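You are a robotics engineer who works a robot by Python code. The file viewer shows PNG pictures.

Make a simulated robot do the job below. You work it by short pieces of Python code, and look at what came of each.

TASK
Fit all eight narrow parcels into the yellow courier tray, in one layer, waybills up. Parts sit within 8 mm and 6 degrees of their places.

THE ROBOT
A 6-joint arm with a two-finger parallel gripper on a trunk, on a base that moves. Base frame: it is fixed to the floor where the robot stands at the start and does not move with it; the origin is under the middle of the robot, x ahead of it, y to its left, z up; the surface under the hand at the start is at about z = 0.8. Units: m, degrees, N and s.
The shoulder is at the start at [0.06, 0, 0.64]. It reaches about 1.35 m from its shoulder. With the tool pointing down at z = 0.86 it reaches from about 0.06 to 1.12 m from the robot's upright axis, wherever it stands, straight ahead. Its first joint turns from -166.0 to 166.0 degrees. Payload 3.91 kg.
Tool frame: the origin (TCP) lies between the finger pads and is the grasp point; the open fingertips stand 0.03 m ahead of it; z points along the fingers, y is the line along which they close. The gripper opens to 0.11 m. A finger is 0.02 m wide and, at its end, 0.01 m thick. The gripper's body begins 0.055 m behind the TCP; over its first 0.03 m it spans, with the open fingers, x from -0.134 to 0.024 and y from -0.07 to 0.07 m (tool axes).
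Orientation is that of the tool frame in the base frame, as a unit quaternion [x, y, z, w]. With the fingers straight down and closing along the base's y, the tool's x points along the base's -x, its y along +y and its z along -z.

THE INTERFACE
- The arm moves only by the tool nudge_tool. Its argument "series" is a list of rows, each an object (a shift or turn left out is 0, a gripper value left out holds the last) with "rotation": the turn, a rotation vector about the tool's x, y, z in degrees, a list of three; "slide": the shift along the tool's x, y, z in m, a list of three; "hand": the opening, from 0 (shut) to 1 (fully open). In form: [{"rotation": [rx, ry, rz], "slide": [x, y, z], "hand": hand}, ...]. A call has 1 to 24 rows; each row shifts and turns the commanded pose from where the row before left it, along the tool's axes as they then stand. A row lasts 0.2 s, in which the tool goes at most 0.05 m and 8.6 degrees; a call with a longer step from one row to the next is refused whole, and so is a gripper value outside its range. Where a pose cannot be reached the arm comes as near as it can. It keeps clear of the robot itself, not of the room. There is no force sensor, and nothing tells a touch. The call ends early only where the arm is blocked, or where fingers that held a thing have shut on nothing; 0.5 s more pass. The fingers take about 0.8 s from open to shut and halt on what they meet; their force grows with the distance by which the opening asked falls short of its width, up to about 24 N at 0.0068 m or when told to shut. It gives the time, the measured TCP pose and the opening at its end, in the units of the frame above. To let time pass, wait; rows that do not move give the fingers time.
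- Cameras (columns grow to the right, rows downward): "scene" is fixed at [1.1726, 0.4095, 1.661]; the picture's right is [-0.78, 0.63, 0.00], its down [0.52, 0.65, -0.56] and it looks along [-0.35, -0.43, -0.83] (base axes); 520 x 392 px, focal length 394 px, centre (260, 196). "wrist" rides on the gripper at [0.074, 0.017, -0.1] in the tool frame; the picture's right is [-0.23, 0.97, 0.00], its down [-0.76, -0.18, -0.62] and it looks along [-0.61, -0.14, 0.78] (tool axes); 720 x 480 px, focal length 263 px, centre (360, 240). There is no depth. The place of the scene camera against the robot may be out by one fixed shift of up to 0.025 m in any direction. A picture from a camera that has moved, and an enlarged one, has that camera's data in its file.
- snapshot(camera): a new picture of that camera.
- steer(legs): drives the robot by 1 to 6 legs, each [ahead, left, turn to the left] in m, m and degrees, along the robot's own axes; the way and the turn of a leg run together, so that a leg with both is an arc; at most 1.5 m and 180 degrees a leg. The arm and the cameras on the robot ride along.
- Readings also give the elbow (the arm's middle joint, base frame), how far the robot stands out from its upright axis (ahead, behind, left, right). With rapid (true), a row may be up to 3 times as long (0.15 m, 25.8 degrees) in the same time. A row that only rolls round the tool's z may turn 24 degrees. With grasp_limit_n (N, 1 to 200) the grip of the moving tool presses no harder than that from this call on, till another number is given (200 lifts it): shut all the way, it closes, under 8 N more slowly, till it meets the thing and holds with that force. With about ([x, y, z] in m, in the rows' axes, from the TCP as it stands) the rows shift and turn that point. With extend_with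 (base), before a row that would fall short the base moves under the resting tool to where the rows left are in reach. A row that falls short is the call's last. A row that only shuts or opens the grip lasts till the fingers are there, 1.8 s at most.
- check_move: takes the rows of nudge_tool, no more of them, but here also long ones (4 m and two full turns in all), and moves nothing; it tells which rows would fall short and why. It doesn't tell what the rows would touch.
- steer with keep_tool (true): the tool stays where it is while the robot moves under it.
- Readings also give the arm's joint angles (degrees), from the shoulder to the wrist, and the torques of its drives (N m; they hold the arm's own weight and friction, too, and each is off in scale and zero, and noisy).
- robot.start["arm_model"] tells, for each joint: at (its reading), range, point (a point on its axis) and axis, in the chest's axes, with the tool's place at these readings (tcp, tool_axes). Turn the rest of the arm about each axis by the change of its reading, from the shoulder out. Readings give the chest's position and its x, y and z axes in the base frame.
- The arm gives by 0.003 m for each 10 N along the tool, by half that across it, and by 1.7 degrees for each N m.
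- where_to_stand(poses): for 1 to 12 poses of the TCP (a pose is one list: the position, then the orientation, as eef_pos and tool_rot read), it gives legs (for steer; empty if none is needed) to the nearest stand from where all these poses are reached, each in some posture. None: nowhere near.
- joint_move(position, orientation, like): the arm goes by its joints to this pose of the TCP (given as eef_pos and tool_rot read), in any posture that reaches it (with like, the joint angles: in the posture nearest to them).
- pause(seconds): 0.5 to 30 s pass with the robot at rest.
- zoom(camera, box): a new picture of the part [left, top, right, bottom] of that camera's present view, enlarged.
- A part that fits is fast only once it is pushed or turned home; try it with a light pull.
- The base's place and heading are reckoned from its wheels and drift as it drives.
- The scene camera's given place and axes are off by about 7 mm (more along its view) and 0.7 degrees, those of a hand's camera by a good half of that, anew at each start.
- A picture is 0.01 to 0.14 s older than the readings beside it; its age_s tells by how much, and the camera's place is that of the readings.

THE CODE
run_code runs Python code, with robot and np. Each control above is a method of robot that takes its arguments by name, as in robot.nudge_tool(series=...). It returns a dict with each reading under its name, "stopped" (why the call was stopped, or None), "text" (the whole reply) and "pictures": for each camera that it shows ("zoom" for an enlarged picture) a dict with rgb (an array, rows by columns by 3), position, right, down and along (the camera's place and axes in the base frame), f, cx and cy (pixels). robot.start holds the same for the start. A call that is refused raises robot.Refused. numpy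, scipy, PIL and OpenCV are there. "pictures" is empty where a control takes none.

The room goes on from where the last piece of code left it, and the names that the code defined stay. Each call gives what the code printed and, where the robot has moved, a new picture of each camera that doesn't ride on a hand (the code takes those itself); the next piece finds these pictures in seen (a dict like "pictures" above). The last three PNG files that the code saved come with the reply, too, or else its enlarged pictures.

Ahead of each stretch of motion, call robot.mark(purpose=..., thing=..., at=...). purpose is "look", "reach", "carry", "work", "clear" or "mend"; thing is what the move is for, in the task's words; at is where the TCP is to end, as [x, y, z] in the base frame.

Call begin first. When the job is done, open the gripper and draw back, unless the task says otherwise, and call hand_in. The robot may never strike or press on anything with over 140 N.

Request:
begin()

```text
The code runs in /workdir/runs/start0.
time_s: 0.0
eef_pos: [0.6922, -0.0136, 1.1212]
tool_rot: [0.0, 1.0, 0.001, -0.001]
width: 0.11
joint angles: [1.2, 4.1, 0.0, 80.2, 0.0, 95.6, -1.2]
joint torques: [-0.8, -30.65, 3.13, -21.7, 0.14, 0.65, -0.63]
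elbow: [0.1482, -0.0027, 1.2283]
robot x, y, heading: [0.0009, 0.0002, -0.0]
stands out: [0.829, 0.305, 0.305, 0.305]
chest position: [0.0636, 0.0001, 0.6393]
chest axes: [[1.0, 0.0, -0.0034], [0.0, 1.0, 0.0], [0.0034, 0.0, 1.0]]
at 0 s; pictures: scene
```

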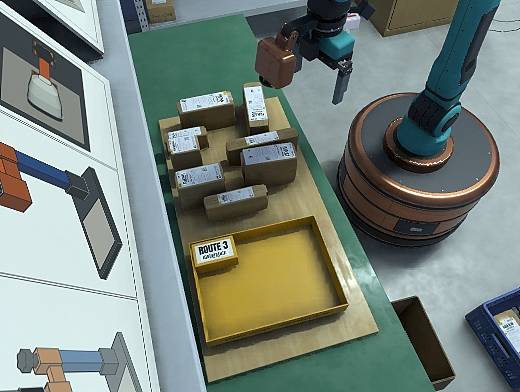

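```python
print(robot.start.keys())
print(robot.start['text'])
print(robot.start['arm_model'])
from PIL import Image
def save(p,name):
    Image.fromarray(np.asarray(p['rgb']).astype(np.uint8)).save(name)
r=robot.zoom(camera='scene',box=[150,70,320,230])
z1=r['pictures']['zoom']; save(z1,'z1.png')
print({k:v for k,v in z1.items() if k!='rgb'}, z1['rgb'].shape)
r=robot.zoom(camera='scene',box=[175,200,375,360])
z2=r['pictures']['zoom']; save(z2,'z2.png')
r=robot.snapshot(camera='wrist')
w0=r['pictures']['wrist']; save(w0,'w0.png')
print({k:v for k,v in w0.items() if k!='rgb'})
print(r['text'])
```

```text
dict_keys(['stopped', 'text', 'time_s', 'eef_pos', 'tool_rot', 'width', 'joint angles', 'joint torques', 'elbow', 'robot x, y, heading', 'stands out', 'chest position', 'chest axes', 'pictures', 'arm_model'])
time_s: 0.0
eef_pos: [0.6922, -0.0136, 1.1212]
tool_rot: [0.0, 1.0, 0.001, -0.001]
width: 0.11
joint angles: [1.2, 4.1, 0.0, 80.2, 0.0, 95.6, -1.2]
joint torques: [-0.8, -30.65, 3.13, -21.7, 0.14, 0.65, -0.63]
elbow: [0.1482, -0.0027, 1.2283]
robot x, y, heading: [0.0009, 0.0002, -0.0]
stands out: [0.829, 0.305, 0.305, 0.305]
chest position: [0.0636, 0.0001, 0.6393]
chest axes: [[1.0, 0.0, -0.0034], [0.0, 1.0, 0.0], [0.0034, 0.0, 1.0]]
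{'at': [1.18, 4.1, 0.0, 80.2, 0.0, 95.56, -1.18], 'range': [[-164.0, 164.0], [-84.0, 118.0], [0.0, 0.0], [2.0, 147.0], [-164.0, 164.0], [-115.0, 115.0], [-172.0, 172.0]], 'point': [[-0.0016, 0.0, -0.1493], [-0.0021, 0.0, 0.0007], [0.01, -0.0002, 0.1781], [0.0844, -0.0018, 0.589], [0.2538, -0.0053, 0.653], [0.6238, -0.0129, 0.6911], [0.6242, -0.0129, 0.6211]], 'axis': [[0.0034, 0.0, -1.0], [0.0206, 0.9998, 0.0], [0.0, 0.0, 0.0], [0.0206, 0.9998, 0.0], [0.9945, -0.0205, 0.1026], [0.0207, 0.9998, 0.0], [0.0057, -0.0001, -1.0]], 'slides': [False, False, False, False, False, False, False], 'tcp': [0.625, -0.0129, 0.4861], 'tool_axes': [[-1.0, 0.0, -0.0057], [0.0, 1.0, -0.0001], [0.0057, -0.0001, -1.0]]}
{'position': array([1.1726, 0.4095, 1.661 ]), 'right': array([-0.7778,  0.6286,  0.    ]), 'down': array([ 0.5227,  0.6467, -0.5555]), 'along': array([-0.3492, -0.432 , -0.8315]), 'f': 966.3, 'cx': 321.2, 'cy': 308.7, 'age_s': 0.022} (392, 520, 3)
{'position': array([0.6196, 0.005 , 1.2206]), 'right': array([ 0.2259,  0.9741, -0.    ]), 'down': array([ 0.762 , -0.1768,  0.6229]), 'along': array([ 0.6068, -0.1407, -0.7823]), 'f': 262.9, 'cx': 360.0, 'cy': 240.0, 'age_s': 0.045}
taken
at 0 s; pictures: z1.png, z2.png, w0.png
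```

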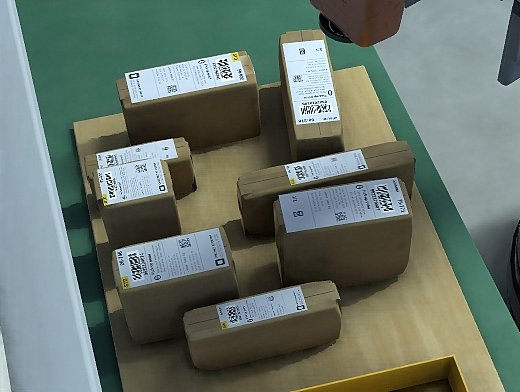

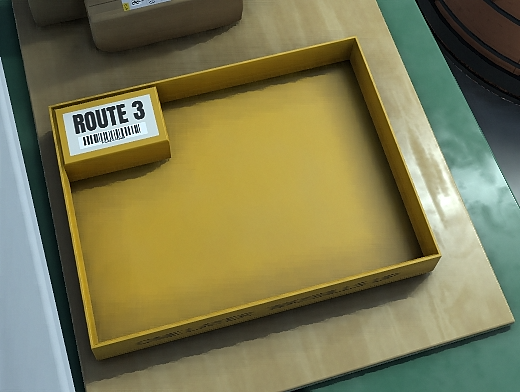

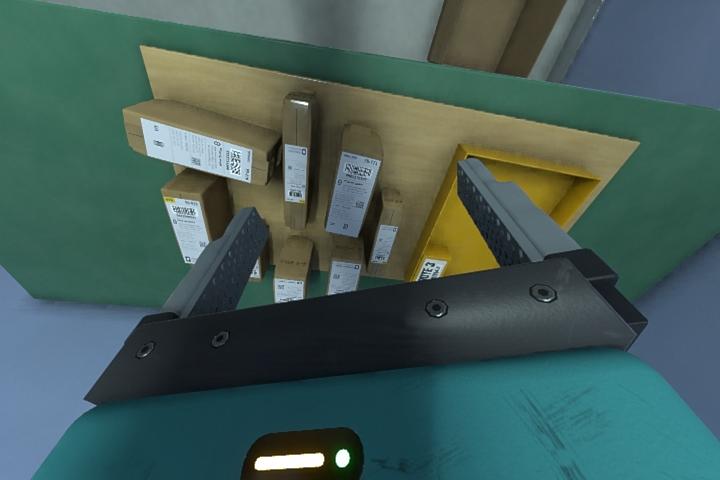

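```python
import cv2
def zoom(cam,box):
    return robot.zoom(camera=cam,box=list(map(float,box)))['pictures']['zoom']
z=zoom('scene',[160,110,246.67,175.33]); print({k:v for k,v in z.items() if k!='rgb'}, z['rgb'].shape); save(z,'a.png')
z=zoom('wrist',[260,80,380,160]); print({k:v for k,v in z.items() if k!='rgb'}, z['rgb'].shape); save(z,'b.png')
print({k:v for k,v in robot.start['pictures']['scene'].items() if k!='rgb'})
```

```text
{'position': array([1.1726, 0.4095, 1.661 ]), 'right': array([-0.7778,  0.6286,  0.    ]), 'down': array([ 0.5227,  0.6467, -0.5555]), 'along': array([-0.3492, -0.432 , -0.8315]), 'f': 2365.6, 'cx': 599.8, 'cy': 516.0, 'age_s': 0.022} (392, 520, 3)
{'position': array([0.6196, 0.005 , 1.2206]), 'right': array([ 0.2259,  0.9741, -0.    ]), 'down': array([ 0.762 , -0.1768,  0.6229]), 'along': array([ 0.6068, -0.1407, -0.7823]), 'f': 1577.2, 'cx': 600.0, 'cy': 960.0, 'age_s': 0.045} (480, 720, 3)
{'position': array([1.1726, 0.4095, 1.661 ]), 'right': array([-0.7778,  0.6286,  0.    ]), 'down': array([ 0.5227,  0.6467, -0.5555]), 'along': array([-0.3492, -0.432 , -0.8315]), 'f': 394.4, 'cx': 260.0, 'cy': 196.0, 'age_s': 0.022}
at 0 s; pictures: a.png, b.png
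```

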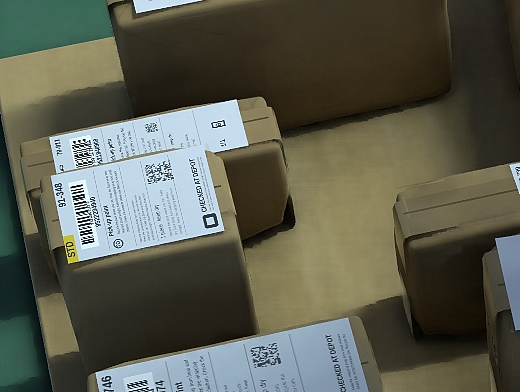

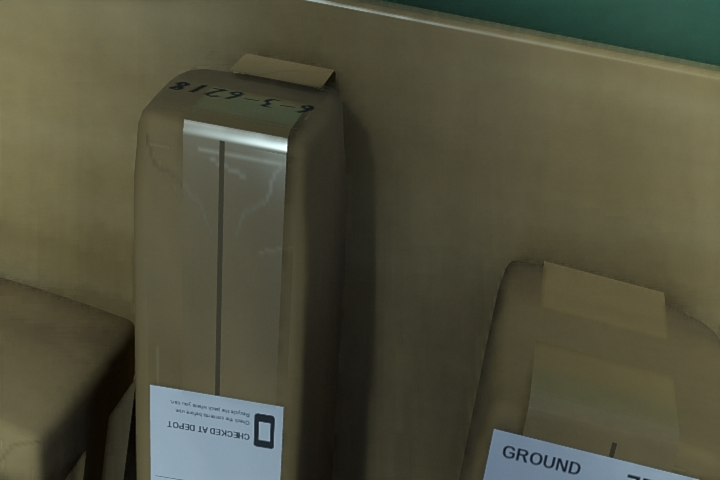

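```python
import pickle
def mosaic(cam,box,S):
    W,H=(520,392) if cam=='scene' else (720,480)
    p0=robot.snapshot(camera=cam)['pictures'][cam]
    f=p0['f']*S; cx=(p0['cx']-box[0])*S; cy=(p0['cy']-box[1])*S
    Wc=int((box[2]-box[0])*S); Hc=int((box[3]-box[1])*S)
    acc=np.zeros((Hc,Wc,3),np.float32); wt=np.zeros((Hc,Wc),np.float32)
    tw,th=W/S,H/S
    nx=max(1,int(np.ceil((box[2]-box[0]-tw)/(tw*0.92)-1e-6))+1); ny=max(1,int(np.ceil((box[3]-box[1]-th)/(th*0.92)-1e-6))+1)
    for x in np.linspace(box[0],max(box[0],box[2]-tw),nx):
        for y in np.linspace(box[1],max(box[1],box[3]-th),ny):
            x=min(x,W-tw); y=min(y,H-th)
            z=zoom(cam,[x,y,x+tw,y+th])
            s=f/z['f']
            # continuous coords: pixel i centre at i+0.5
            M=np.array([[s,0,cx-s*z['cx']+0.5*s-0.5],[0,s,cy-s*z['cy']+0.5*s-0.5]])
            h,w=z['rgb'].shape[:2]
            m=np.minimum.outer(np.minimum(np.arange(h),np.arange(h)[::-1]),np.minimum(np.arange(w),np.arange(w)[::-1])).astype(np.float32).clip(0,20)+0.01
            acc+=cv2.warpAffine(z['rgb'].astype(np.float32)*m[...,None],M,(Wc,Hc),flags=cv2.INTER_LINEAR)
            wt+=cv2.warpAffine(m,M,(Wc,Hc),flags=cv2.INTER_LINEAR)
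    out=dict(p0); out.update(rgb=(acc/np.maximum(wt,1e-6)[...,None]).clip(0,255).astype(np.uint8),f=f,cx=cx,cy=cy)
    return out
S0=mosaic('scene',[140,60,400,392],6)
W0=mosaic('wrist',[100,20,660,320],4)
pickle.dump((S0,W0),open('m0.pkl','wb'))
print(S0['rgb'].shape,W0['rgb'].shape)
def crop(p,box,name,k=1,gam=0.7,grid=50,draw=None):
    im=p['rgb'][box[1]:box[3],box[0]:box[2]]
    im=(255*(im/255.)**gam).astype(np.uint8)
    im=cv2.resize(im,None,fx=k,fy=k,interpolation=cv2.INTER_CUBIC if k>=1 else cv2.INTER_AREA)
    im=np.ascontiguousarray(im)
    if grid:
        for x in range((box[0]//grid+1)*grid,box[2],grid):
            X=int((x-box[0])*k); cv2.line(im,(X,0),(X,8),(255,0,0),1); cv2.putText(im,str(x),(X-14,20),0,0.38,(255,0,0),1)
        for y in range((box[1]//grid+1)*grid,box[3],grid):
            Y=int((y-box[1])*k); cv2.line(im,(0,Y),(8,Y),(255,0,0),1); cv2.putText(im,str(y),(10,Y+4),0,0.38,(255,0,0),1)
    if draw:
        for a,b,c in draw:
            A=((np.array(a)-box[:2])*k-0.5)*16; B=((np.array(b)-box[:2])*k-0.5)*16
            cv2.line(im,tuple(int(round(v)) for v in A),tuple(int(round(v)) for v in B),c,1,cv2.LINE_AA,4)
    Image.fromarray(im).save(name)
crop(S0,[80,80,1080,1020],'a.png')
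crop(S0,[250,880,1500,1992],'b.png')
crop(W0,[0,0,2240,1200],'c.png',k=0.7,grid=100)
```

```text
(1992, 1560, 3) (1200, 2240, 3)
at 0 s; pictures: a.png, b.png, c.png
```

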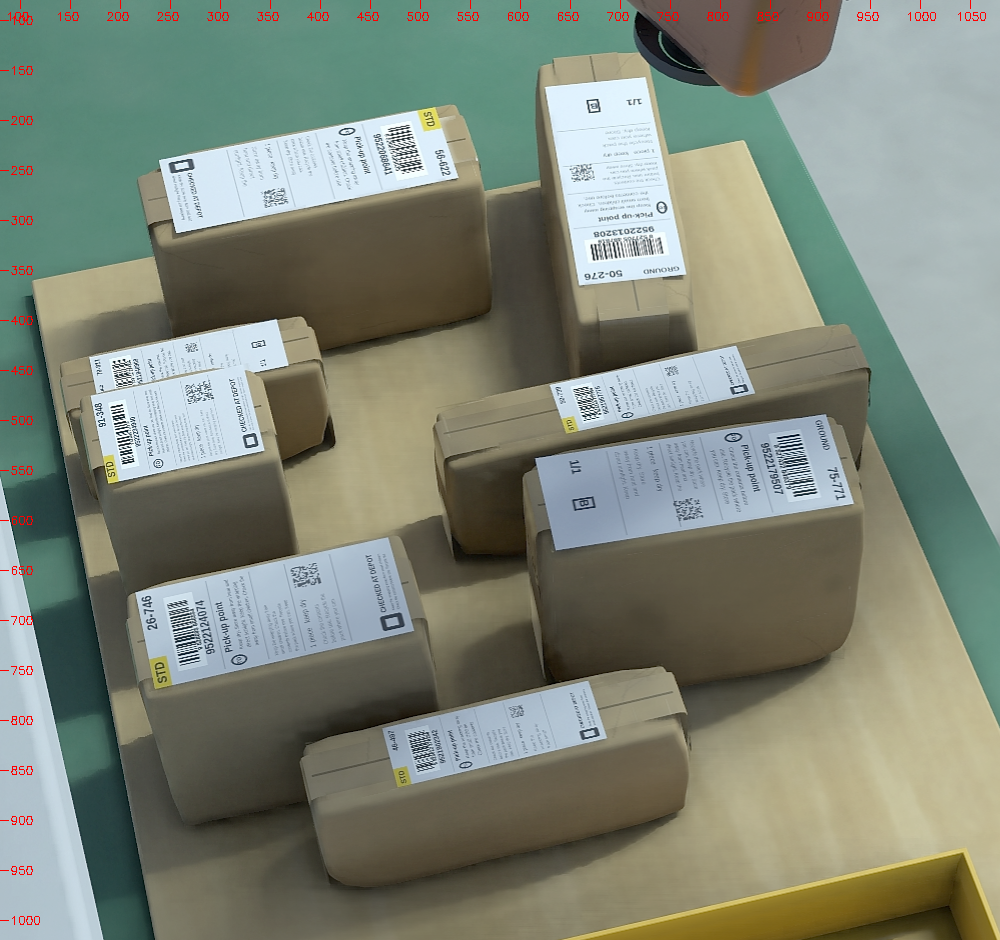

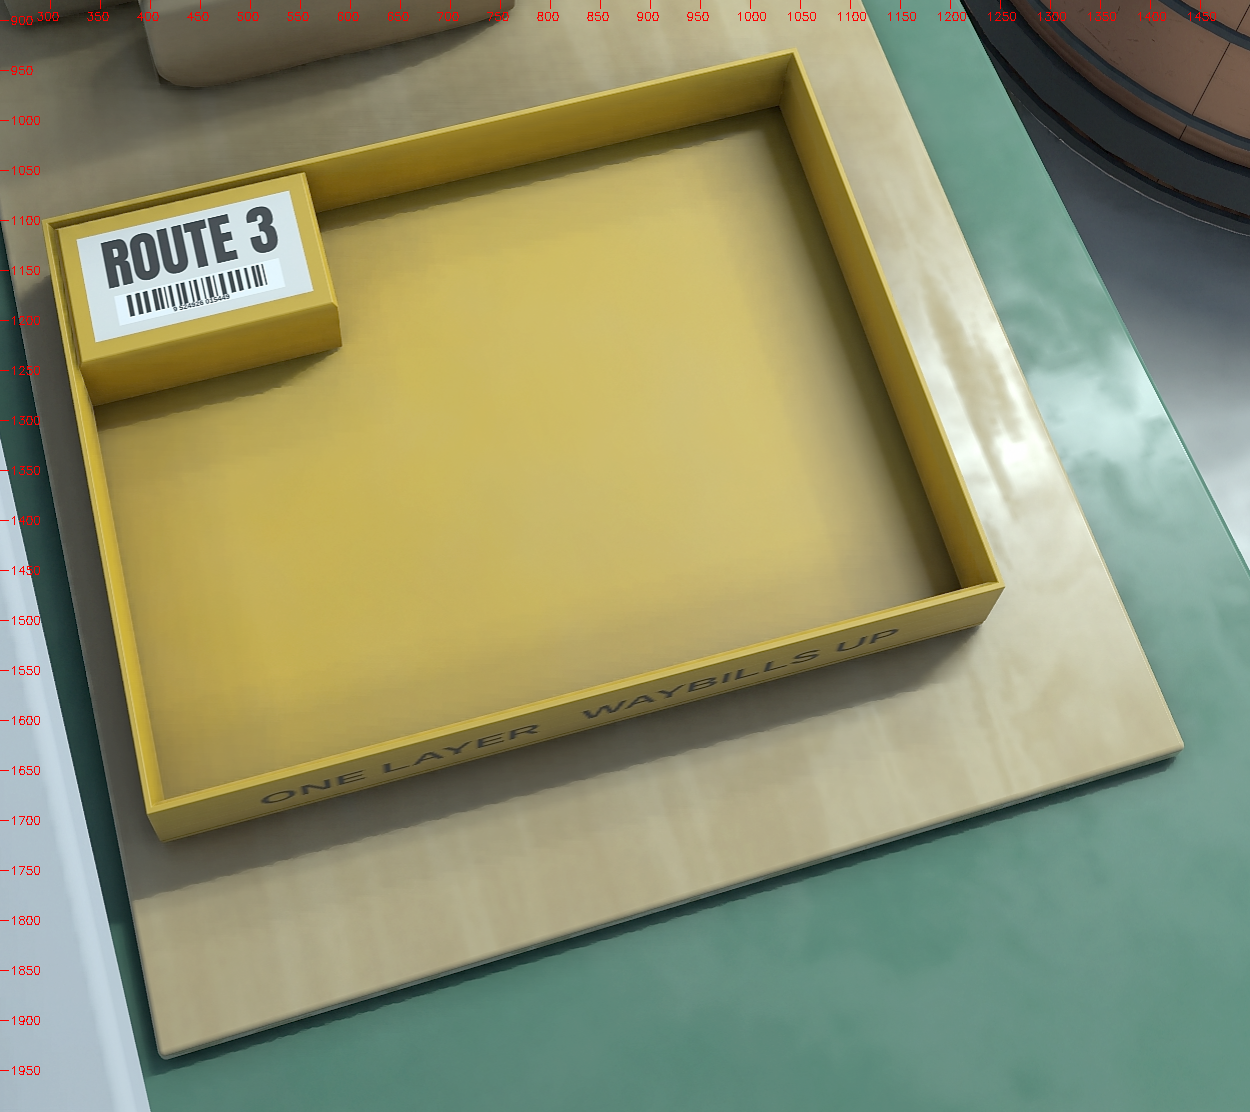

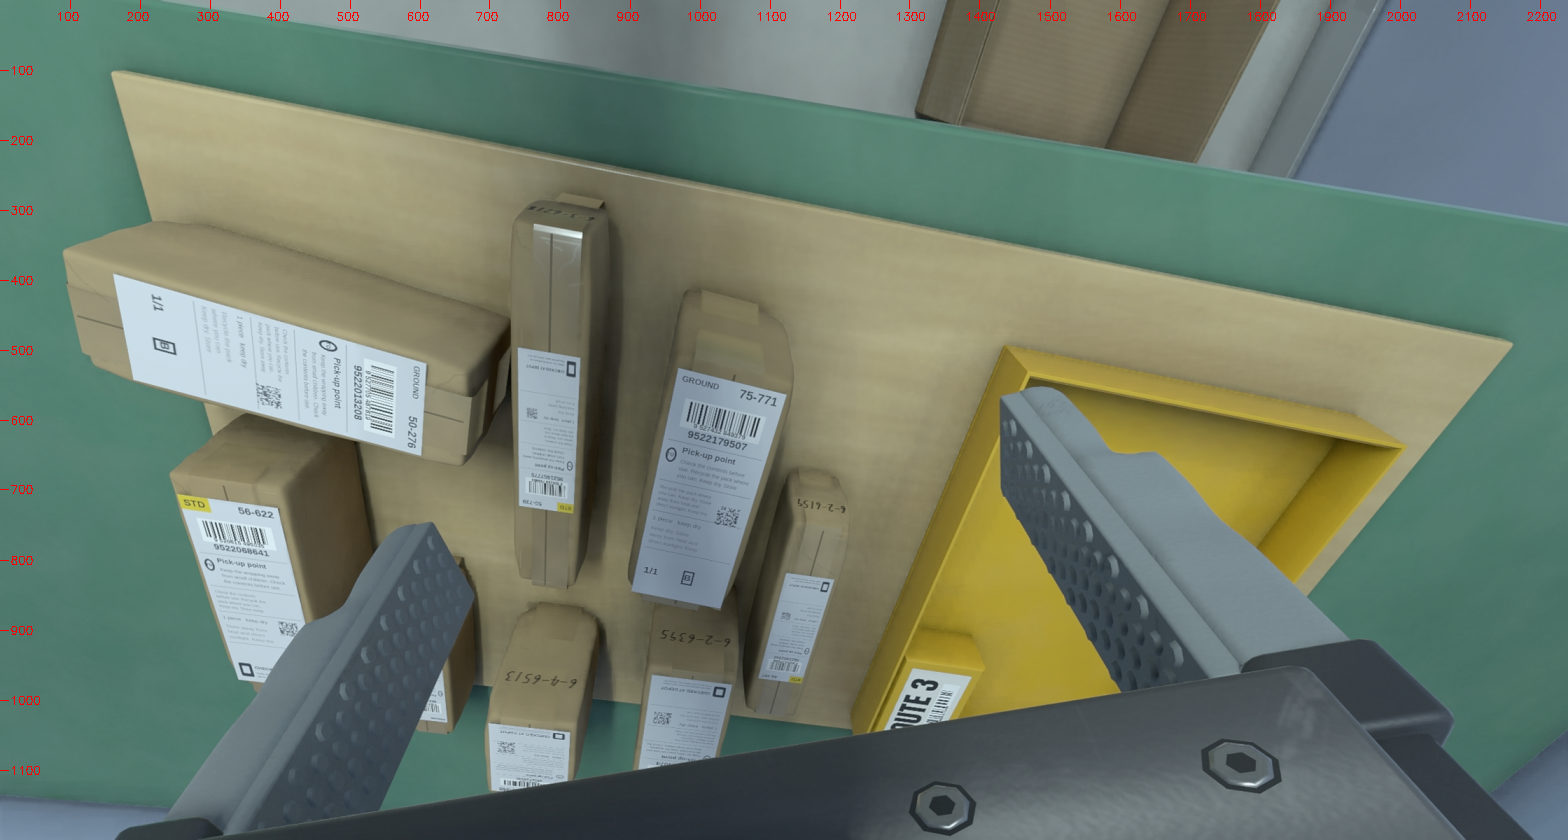

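```python
from scipy.ndimage import map_coordinates, gaussian_filter1d
from scipy.spatial.transform import Rotation as Rot
from scipy.optimize import least_squares
np.set_printoptions(precision=4,suppress=True,linewidth=160)
def camR(p):
    R=np.array([p['right'],p['down'],p['along']]).T
    u,s,v=np.linalg.svd(R); return u@v
def proj(p,X):
    q=(np.asarray(X,float)-p['position'])@camR(p)
    return np.stack([p['f']*q[...,0]/q[...,2]+p['cx'],p['f']*q[...,1]/q[...,2]+p['cy']],-1)
def ray(p,uv):
    uv=np.asarray(uv,float)
    d=np.stack([(uv[...,0]-p['cx'])/p['f'],(uv[...,1]-p['cy'])/p['f'],np.ones(uv.shape[:-1])],-1)@camR(p).T
    return d/np.linalg.norm(d,axis=-1,keepdims=True)
def onz(p,uv,z):
    d=ray(p,uv); return p['position']+d*((z-p['position'][2])/d[...,2])[...,None]
def tri(obs):
    A=np.zeros((3,3)); b=np.zeros(3)
    for p,uv in obs:
        d=ray(p,uv); M=np.eye(3)-np.outer(d,d); A+=M; b+=M@p['position']
    X=np.linalg.solve(A,b)
    return X,[np.linalg.norm(np.cross(X-p['position'],ray(p,uv))) for p,uv in obs]
def edgeline(img,a,b,w=5,t0=0.08,t1=0.92,sign=0):
    a=np.array(a,float); b=np.array(b,float); L=np.linalg.norm(b-a); t=(b-a)/L; n=np.array([-t[1],t[0]])
    ss=np.linspace(t0*L,t1*L,max(8,int(L*(t1-t0)))); oo=np.arange(-w,w+0.01,0.25)
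    P=a+ss[:,None,None]*t+oo[None,:,None]*n
    v=map_coordinates(img,[P[...,1]-0.5,P[...,0]-0.5],order=1)
    g=gaussian_filter1d(v,3,axis=1,order=1); g=np.abs(g) if sign==0 else g*sign
    k=g[:,1:-1].argmax(1)+1; i=np.arange(len(ss))
    den=(g[i,k-1]-2*g[i,k]+g[i,k+1]); o=oo[k]+0.25*np.clip(0.5*(g[i,k-1]-g[i,k+1])/np.where(np.abs(den)<1e-9,1,den),-1,1)
    r=least_squares(lambda x:x[0]+x[1]*ss/L-o,[np.median(o),0],loss='cauchy',f_scale=0.3)
    return a+n*r.x[0], b+n*(r.x[0]+r.x[1])
def inter(l1,l2):
    h=lambda l:np.cross([*l[0],1],[*l[1],1])
    x=np.cross(h(l1),h(l2)); return x[:2]/x[2]
def corner(img,c,n1,n2,Lmax=45,w=5):
    c=np.array(c,float); ls=[]
    for n in (n1,n2):
        d=np.array(n,float)-c; L=np.linalg.norm(d); e=c+d*min(1,Lmax/L)
        ls.append(edgeline(img,c,e,w=w,t0=0.1,t1=0.95))
    return inter(*ls)
def gray(p): return p['rgb'].astype(np.float32)@np.array([0.3,0.5,0.2],np.float32)
labS={'A':[(160,159),(436,106),(457,176),(176,233)],'B':[(545,86),(645,77),(686,275),(580,285)],
'C':[(90,357),(277,319),(288,365),(100,403)],'D':[(90,395),(246,370),(264,451),(105,484)],
'E':[(556,385),(737,346),(755,393),(566,433)],'F':[(536,458),(827,415),(853,503),(555,549)],
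'G':[(135,592),(390,538),(413,631),(154,689)],'H':[(386,731),(589,680),(606,737),(398,787)]}
labW={'A':[(238,680),(177,493),(277,507),(325,690)],'B':[(133,379),(114,274),(427,364),(421,455)],
'E':[(519,506),(518,347),(580,357),(573,513)],'F':[(632,591),(678,368),(786,394),(720,608)],
'H':[(760,679),(786,573),(833,579),(800,683)],'D':[(492,800),(489,724),(570,729),(566,800)],'G':[(637,775),(650,674),(731,683),(713,775)]}
hidW={'A3','D0','D3','G0','G3'}; hidS={'C3'}
obs={'S0':{},'W0':{}}
gS=gray(S0); gW=gray(W0)
for k,v in labS.items():
    v=np.array(v)+80.5
    for i in range(4):
        if k+str(i) in hidS: continue
        obs['S0'][k+str(i)]=corner(gS,v[i],v[i-1],v[(i+1)%4])
for k,v in labW.items():
    v=(np.array(v)+0.5)/0.7
    for i in range(4):
        if k+str(i) in hidW: continue
        obs['W0'][k+str(i)]=corner(gW,v[i],v[i-1],v[(i+1)%4])
def sheet(p,pts,name,R=20,k=4,cols=8):
    tiles=[]
    big=cv2.copyMakeBorder(p['rgb'],R*2,R*2,R*2,R*2,cv2.BORDER_CONSTANT)
    for n,c in pts.items():
        x,y=int(c[0]),int(c[1])
        t=big[y+R:y+3*R,x+R:x+3*R]
        if t.shape[:2]!=(2*R,2*R): continue
        t=(255*(t/255.)**0.7).astype(np.uint8)
        t=cv2.resize(t,None,fx=k,fy=k,interpolation=cv2.INTER_CUBIC)
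        X,Y=int((c[0]-x+R)*k),int((c[1]-y+R)*k)
        cv2.drawMarker(t,(X,Y),(255,0,0),cv2.MARKER_CROSS,7,1); cv2.putText(t,n,(3,14),0,0.5,(255,0,255),1); tiles.append(t)
    while len(tiles)%cols: tiles.append(np.zeros_like(tiles[0]))
    Image.fromarray(np.vstack([np.hstack(tiles[i:i+cols]) for i in range(0,len(tiles),cols)])).save(name)
# board and tray corners
obs['S0']['b0']=corner(gS,(825,221),(700,245),(860,300))
obs['S0']['b1']=corner(gS,(1435,1625),(1400,1545),(1300,1665))
obs['S0']['t0']=corner(gS,(1046,928),(900,961),(1100,1070),w=2.5)
obs['S0']['t1']=corner(gS,(1255,1467),(1200,1325),(1100,1508),w=2.5)
obs['S0']['t2']=corner(gS,(397,1694),(500,1667),(380,1600),w=2.5)
obs['S0']['t3']=corner(gS,(292,1100),(400,1076),(310,1200),w=2.5)
obs['W0']['b0']=corner(gW,np.array((111,70))/.7,np.array((300,107))/.7,np.array((150,215))/.7)
obs['W0']['b1']=corner(gW,np.array((1514,343))/.7,np.array((1300,301))/.7,np.array((1310,595))/.7)
obs['W0']['t0']=corner(gW,np.array((1003,345))/.7,np.array((1350,412))/.7,np.array((900,610))/.7)
obs['W0']['t1']=corner(gW,np.array((1408,446))/.7,np.array((1030,367))/.7,np.array((1295,580))/.7)
sheet(S0,obs['S0'],'a.png'); sheet(W0,obs['W0'],'b.png')
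for k in obs['W0']:
    print(k,*tri([(S0,obs['S0'][k]),(W0,obs['W0'][k])]))
crop(W0,[1380,440,2080,900],'c.png',k=2)
```

```text
A0 [ 0.8383 -0.3385  0.9219] [np.float64(0.009303667046888437), np.float64(0.009303667046888713)]
A1 [ 0.7248 -0.2849  0.9275] [np.float64(0.008379333306391361), np.float64(0.008379333306391599)]
A2 [ 0.7421 -0.2438  0.9267] [np.float64(0.007492538929952377), np.float64(0.007492538929952194)]
B0 [ 0.6752 -0.2684  0.924 ] [np.float64(0.007880495636513336), np.float64(0.007880495636513168)]
B1 [ 0.6378 -0.242   0.9283] [np.float64(0.0070763968750497015), np.float64(0.007076396875049546)]
B2 [ 0.6968 -0.1427  0.9229] [np.float64(0.004142699976954308), np.float64(0.004142699976954403)]
B3 [ 0.7354 -0.1674  0.9199] [np.float64(0.005225760690887958), np.float64(0.005225760690887827)]
E0 [ 0.7741 -0.1388  0.9096] [np.float64(0.004732583609849442), np.float64(0.004732583609849418)]
E1 [ 0.701  -0.1053  0.9142] [np.float64(0.002792996509757345), np.float64(0.002792996509757446)]
E2 [ 0.7112 -0.0814  0.9128] [np.float64(0.00221478454481554), np.float64(0.0022147845448155425)]
E3 [ 0.7847 -0.1145  0.9082] [np.float64(0.0041104504546548), np.float64(0.004110450454654645)]
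F0 [ 0.817  -0.092   0.9367] [np.float64(0.004237708756616817), np.float64(0.004237708756616932)]
F1 [ 0.7143 -0.0372  0.9416] [np.float64(0.0010576393099825505), np.float64(0.0010576393099825192)]
F2 [0.7348 0.0019 0.9387] [np.float64(0.00023001932299345412), np.float64(0.00023001932299348646)]
F3 [ 0.8381 -0.0522  0.9349] [np.float64(0.0034114637822499827), np.float64(0.003411463782250005)]
H0 [ 0.9262 -0.0503  0.8948] [np.float64(0.003915569418521108), np.float64(0.003915569418520977)]
H1 [ 0.8504 -0.0182  0.8969] [np.float64(0.002417216930123431), np.float64(0.0024172169301232473)]
H2 [0.8613 0.0066 0.8958] [np.float64(0.00202742504231227), np.float64(0.0020274250423122724)]
H3 [ 0.9371 -0.0252  0.8941] [np.float64(0.003566542427001093), np.float64(0.003566542427001177)]
D1 [ 0.8838 -0.1977  0.9415] [np.float64(0.006322011926867541), np.float64(0.006322011926867593)]
D2 [ 0.9013 -0.1562  0.9415] [np.float64(0.006355822566662986), np.float64(0.006355822566662995)]
G1 [ 0.8819 -0.1026  0.9262] [np.float64(0.004951889542589934), np.float64(0.004951889542589937)]
G2 [ 0.9    -0.0609  0.9248] [np.float64(0.004200421422643031), np.float64(0.004200421422643056)]
b0 [ 0.5769 -0.2408  0.86  ] [np.float64(0.005328344152379105), np.float64(0.005328344152379262)]
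b1 [0.8415 0.3908 0.8194] [np.float64(0.003097191336211583), np.float64(0.0030971913362114723)]
t0 [0.7674 0.1115 0.854 ] [np.float64(0.0020402060296515253), np.float64(0.002040206029651597)]
t1 [0.865  0.3163 0.8617] [np.float64(0.0032002616888569977), np.float64(0.003200261688857055)]
at 0 s; pictures: a.png, b.png, c.png
```

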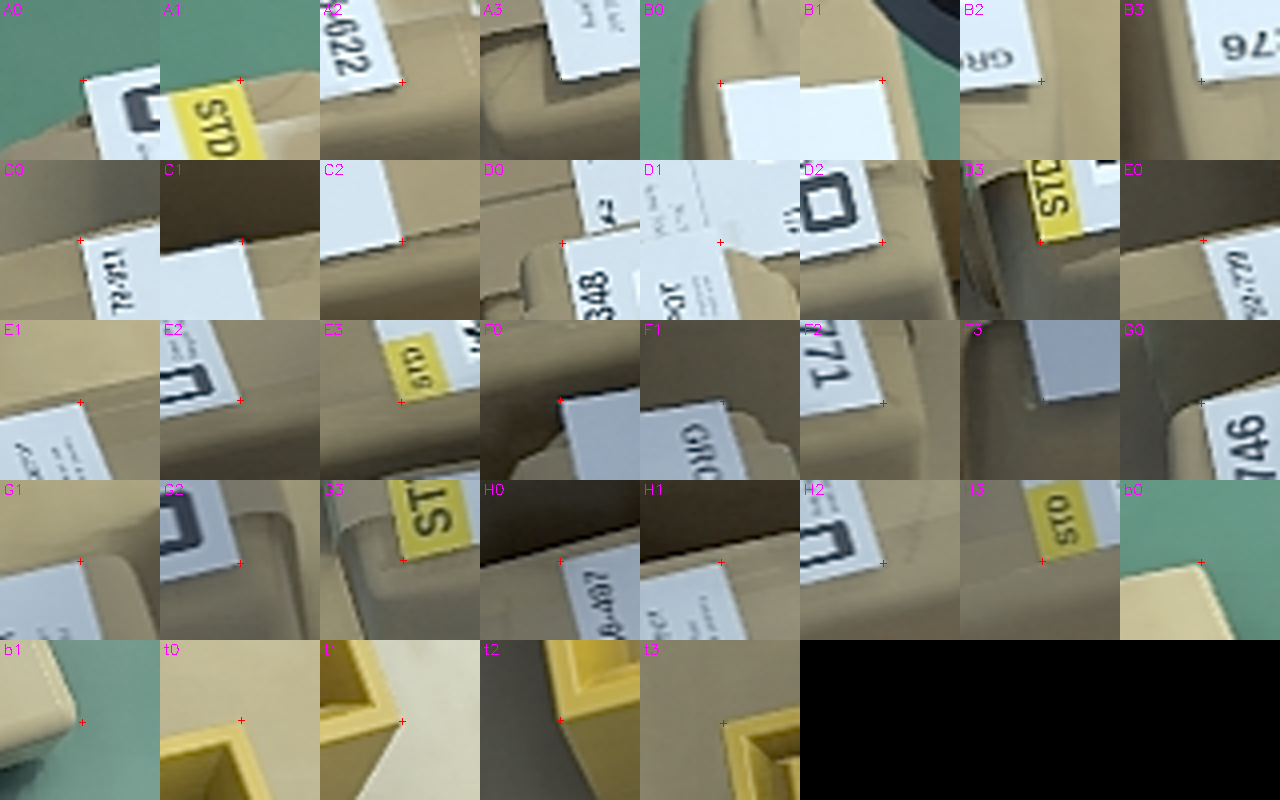

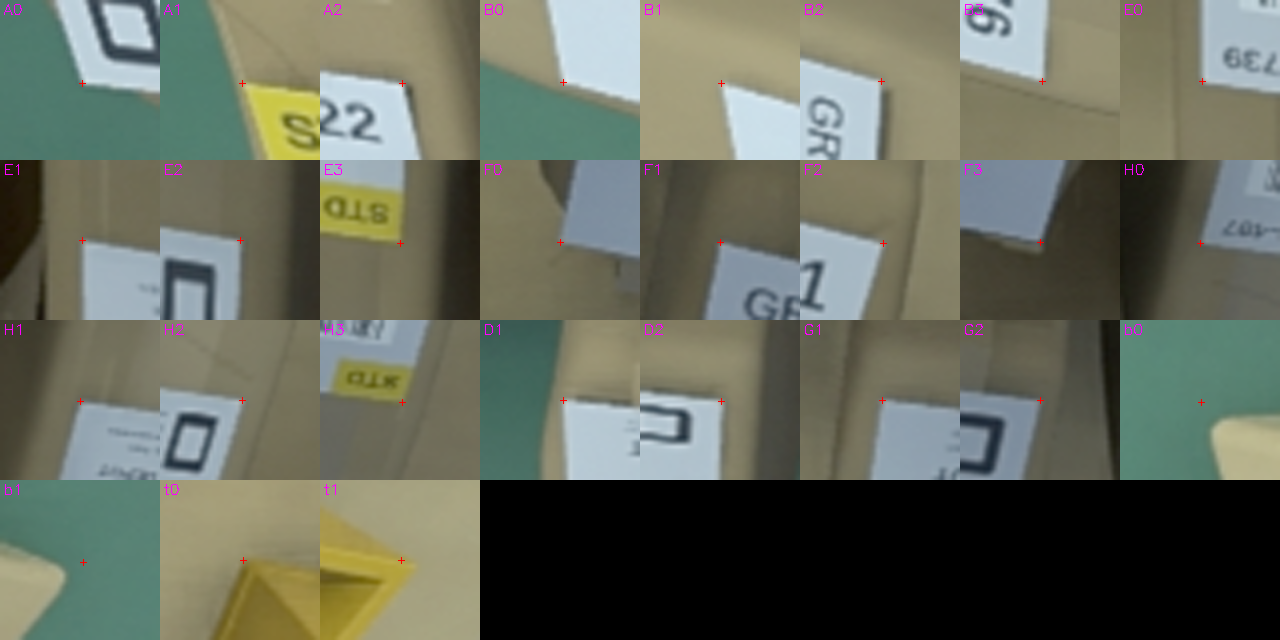

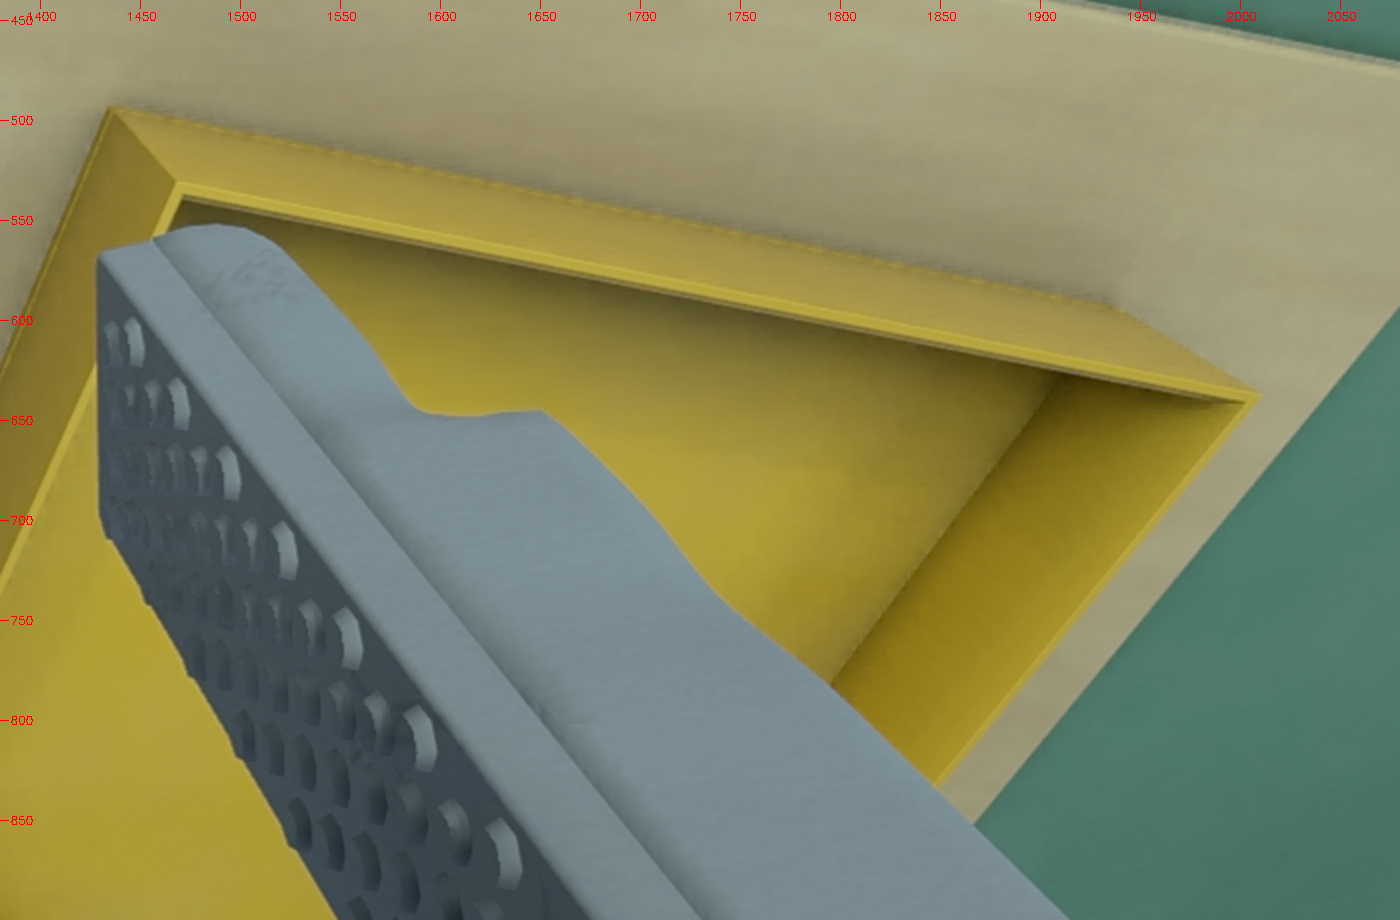

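```python
def edgepts(img,a,b,w=6,n=14):
    a=np.array(a,float); b=np.array(b,float); out=[]
    for i in range(n):
        l=edgeline(img,a+(b-a)*i/n,a+(b-a)*(i+1)/n,w=w); out.append((l[0]+l[1])/2)
    out=np.array(out); c=out.mean(0); u,s,v=np.linalg.svd(out-c); return out,(out-c)@v[1]
rW=W0['rgb'][...,0].astype(np.float32); rS=S0['rgb'][...,0].astype(np.float32)
print(edgepts(rW,(165,103),(2155,490),w=10)[1])
print(edgepts(rS,(825,221),(1433,1625),w=8)[1])
print(edgepts(rS,(292,1100),(1046,928),w=4)[1])
pts={'t0':(1046,935),'f0':(1030,986),'t1':(1250,1465),'t1b':(1230,1505),'t2':(400,1690),'t2b':(412,1722),'t3':(300,1104),'k0':(555,1053),'k1':(587,1183),'k1b':(591,1226),'k2':(331,1243),'k2b':(344,1286)}
sheet(S0,pts,'a.png',R=20,k=8,cols=4)
crop(W0,[1180,850,1480,1070],'b.png',k=4,grid=20)
```

```text
[-0.7107 -0.6373 -0.571  -0.4902  4.2582 -0.3983 -0.3767 -0.3015 -0.2152 -0.1953 -0.1511 -0.1137 -0.0844 -0.0128]
[-0.5316 -0.4188  1.444  -0.1109 -0.1011 -0.0675  0.0334  0.0914  0.1676  0.3088 -0.6594 -1.4299  0.5942  0.6799]
[-0.7765 -0.5508 -0.3721 -0.1576  0.0588  0.2391  0.4431  0.6562  0.8528  1.0496  1.2297  1.4185 -2.0969 -1.9939]
at 0 s; pictures: a.png, b.png
```

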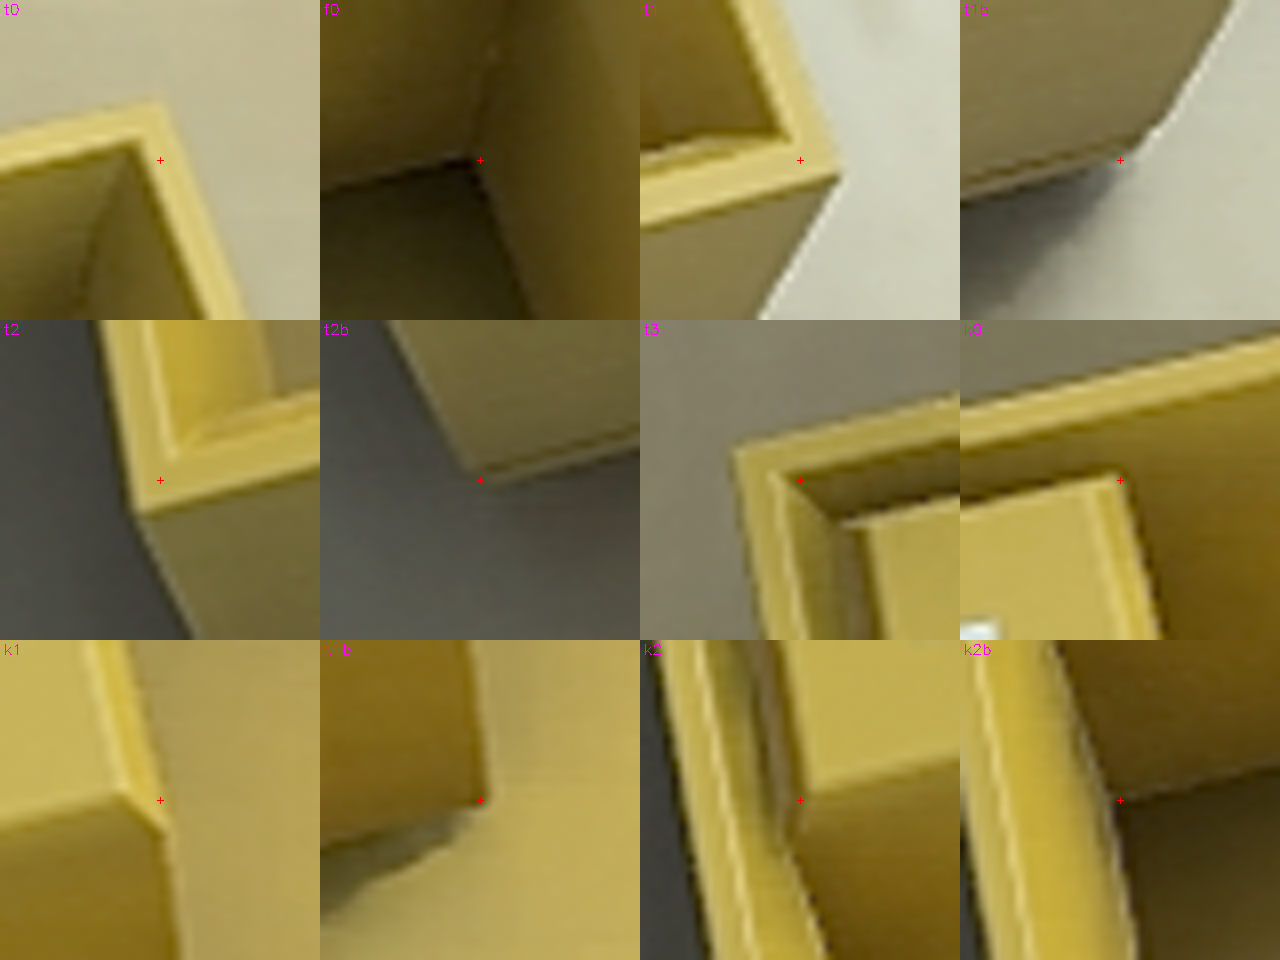

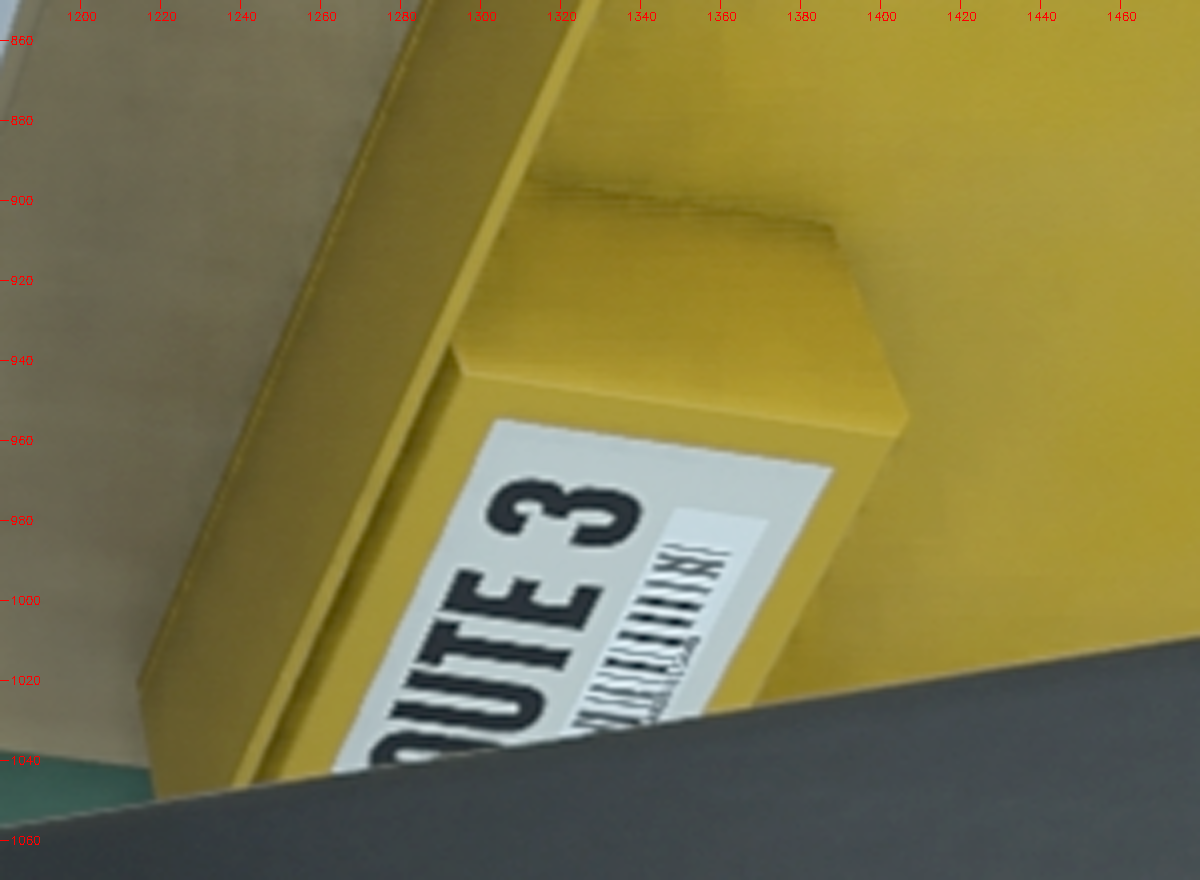

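```python
def T(s): return np.array(s['eef_pos'],float),Rot.from_quat(s['tool_rot']).as_matrix()
v=np.array([(77,239),(289,191),(313,290),(96,342)])+[250.5,880.5]
for i in range(4): obs['S0']['K%d'%i]=corner(S0['rgb'][...,2].astype(np.float32),v[i],v[i-1],v[(i+1)%4])
bW=W0['rgb'][...,2].astype(np.float32)
obs['W0']['K1']=corner(bW,(1304,955),(1263,1043),(1388,967)); obs['W0']['K2']=corner(bW,(1388,967),(1304,955),(1356,1028))
obs['W0']['t0']=np.array([1468.5,531]); obs['W0']['t1']=np.array([2011,637.5])
obs['W0']['u0']=np.array([1434,492]); obs['W0']['u3']=np.array([1214,1021]); obs['W0']['u1']=np.array([1935,591.5])
obs['S0']['t0']=np.array([1046.2,927.6]);obs['S0']['t1']=np.array([1255,1467]);obs['S0']['t2']=np.array([397,1694.6]);obs['S0']['t3']=np.array([291.5,1100.3])
obs['S0']['u1']=np.array([1231.5,1504.2]);obs['S0']['u2']=np.array([411.2,1722.7])
for k in ('b0','b1'):
    obs['S0'].pop(k,None); obs['W0'].pop(k,None)
views={'S0':S0,'W0':W0}
SG=np.array([(1,-1),(-1,-1),(-1,1),(1,1)])*0.5
def rect(x,y,z,yaw,L,W,sg=SG):
    c,s=np.cos(yaw),np.sin(yaw); q=sg*[L,W]
    return np.stack([x+c*q[:,0]-s*q[:,1],y+s*q[:,0]+c*q[:,1],np.full(len(q),z)],1)
def corr(p,d):
    R=camR(p); R2=R@Rot.from_rotvec(d[3:6]).as_matrix(); q=dict(p)
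    q.update(position=p['position']+R@d[:3],right=R2[:,0],down=R2[:,1],along=R2[:,2]); return q
def initrect(P):
    c=P.mean(0); u=(P[0]+P[3]-P[1]-P[2])/2; w=(P[2]+P[3]-P[0]-P[1])/2
    return np.array([*c,np.arctan2(u[1],u[0]),np.linalg.norm(u),np.linalg.norm(w)])
par={'cs':np.zeros(6),'cw':np.zeros(6)}
for k in 'ABCDEFGHK':
    o=[obs['S0'].get(k+str(i),np.array([180,483.])) for i in range(4)]
    par[k]=initrect(onz(S0,np.array(o),0.9))
par['t']=np.r_[initrect(onz(S0,np.array([obs['S0'][k] for k in ('t3','t0','t1','t2')]),0.86)),0.82]
def model(par):
    M={}
    for k,v in par.items():
        if k in('cs','cw') or k.startswith('v_'): continue
        if k=='t':
            P=rect(*v[:6])
            for i,n in enumerate('3012'): M['t'+n]=P[i]; M['u'+n]=np.r_[P[i,:2],v[6]]
        elif len(v)==3: M[k]=v
        else:
            P=rect(*v[:6])
            for i in range(4): M[k+str(i)]=P[i]
    return M
def cam(n,par_=None):
    pp=par if par_ is None else par_
    return corr(views[n],pp['cs'] if n[0]=='S' else pp['cw']+pp.get('v_'+n,0))
extra=[]
def BA(show=True):
    global par
    keys=list(par); sz=np.cumsum([0]+[len(par[k]) for k in keys])
    un=lambda x:{k:x[sz[i]:sz[i+1]] for i,k in enumerate(keys)}
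    x0=np.concatenate([par[k] for k in keys])
    def res(x):
        p=un(x); M=model(p); r=[]
        for n,o in obs.items():
            ks=[k for k in o if k in M]
            if ks: r.append((proj(cam(n,p),np.array([M[k] for k in ks]))-np.array([o[k] for k in ks])).ravel()/0.6)
        r=np.concatenate(r); r=np.sign(r)*np.sqrt(2*4*(np.sqrt(1+r*r/4)-1))
        pr=[p['cs']/[.013,.013,.016,.01,.01,.01],p['cw']/[.003,.003,.004,.006,.006,.006],(x-x0)*0.5]
        pr+=[p[k]/[.0004,.0004,.0004,.0015,.0015,.0015] for k in p if k.startswith('v_')]
        pr+=[f(p) for f in extra]
        return np.concatenate([r]+pr)
    s=least_squares(res,x0,x_scale=0.01); par=un(s.x)
    sd=un(np.sqrt(np.diag(np.linalg.inv(s.jac.T@s.jac))))
    if show:
        print('cost',s.cost,len(s.fun)-len(x0))
        for k in keys:
            v=par[k].copy(); e=sd[k].copy()
            if k in('cs','cw') or k.startswith('v_'): v[3:]=np.degrees(v[3:]); e[3:]=np.degrees(e[3:])
            elif len(v)>3: v[3]=np.degrees(v[3]); e[3]=np.degrees(e[3])
            print(k,v,'+-',e[:4])
        M=model(par)
        for n,o in obs.items():
            print(n,{k:np.round(proj(cam(n),M[k])-o[k],1).tolist() for k in o if k in M and np.linalg.norm(proj(cam(n),M[k])-o[k])>1.5})
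BA()
crop(W0,[520,700,740,900],'a.png',k=4,grid=20); crop(W0,[1390,530,1610,750],'b.png',k=4,grid=20)
p0,R0=T(robot.start)
for q in [(0.01,-0.055,0.03),(-0.01,-0.055,0.03),(0.01,0.055,0.03),(-0.01,0.055,0.03)]:
    print(q,proj(W0,p0+R0@q),proj(cam('W0'),p0+R0@q))
```

```text
cost 17.01471889179777 154
cs [-0.0021  0.0085  0.0064 -0.7147 -0.2645 -0.3947] +- [0.0056 0.0067 0.0139 0.0858]
cw [-0.0002  0.0001 -0.0008  0.237  -0.0115  0.2009] +- [0.003  0.003  0.0038 0.081 ]
A [  0.7989  -0.3044   0.8967 -22.8597   0.1278   0.0475] +- [0.0048 0.0069 0.0073 0.3039]
B [  0.6898  -0.221    0.8889 -30.5012   0.0475   0.1277] +- [0.0037 0.0055 0.0075 0.2942]
C [  0.8991  -0.2502   0.8852 -22.9396   0.0819   0.0277] +- [0.527  1.2562 1.4551 0.4274]
D [  0.9338  -0.1941   0.921  -23.1335   0.0628   0.0471] +- [0.0066 0.0053 0.0069 0.3487]
E [  0.7505  -0.1166   0.8812 -22.8578   0.0836   0.0284] +- [0.004  0.004  0.0076 0.3073]
F [  0.7859  -0.0463   0.9136 -27.3301   0.1201   0.0475] +- [0.0043 0.0033 0.0071 0.2953]
G [  0.9505  -0.1024   0.9053 -22.8533   0.1011   0.0474] +- [0.0068 0.0041 0.0072 0.3169]
H [  0.9065  -0.0205   0.8751 -22.7885   0.0836   0.0283] +- [0.006  0.0033 0.0077 0.312 ]
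K [  1.023    0.0537   0.8506 -23.9239   0.0809   0.0425] +- [0.008  0.0036 0.0081 0.3204]
t [  0.966    0.1642   0.8505 -23.9232   0.2975   0.2206   0.8079] +- [0.007  0.0044 0.0081 0.2865]
S0 {'D1': [-0.4, -3.2]}
W0 {}
(0.01, -0.055, 0.03) [635.711  739.3906] [639.2076 745.2552]
(-0.01, -0.055, 0.03) [695.4964 848.8845] [698.6145 853.8919]
(0.01, 0.055, 0.03) [1429.7409  571.3812] [1427.4048  575.7937]
(-0.01, 0.055, 0.03) [1429.8077  706.594 ] [1428.2324  709.8978]
at 0 s; pictures: a.png, b.png
```

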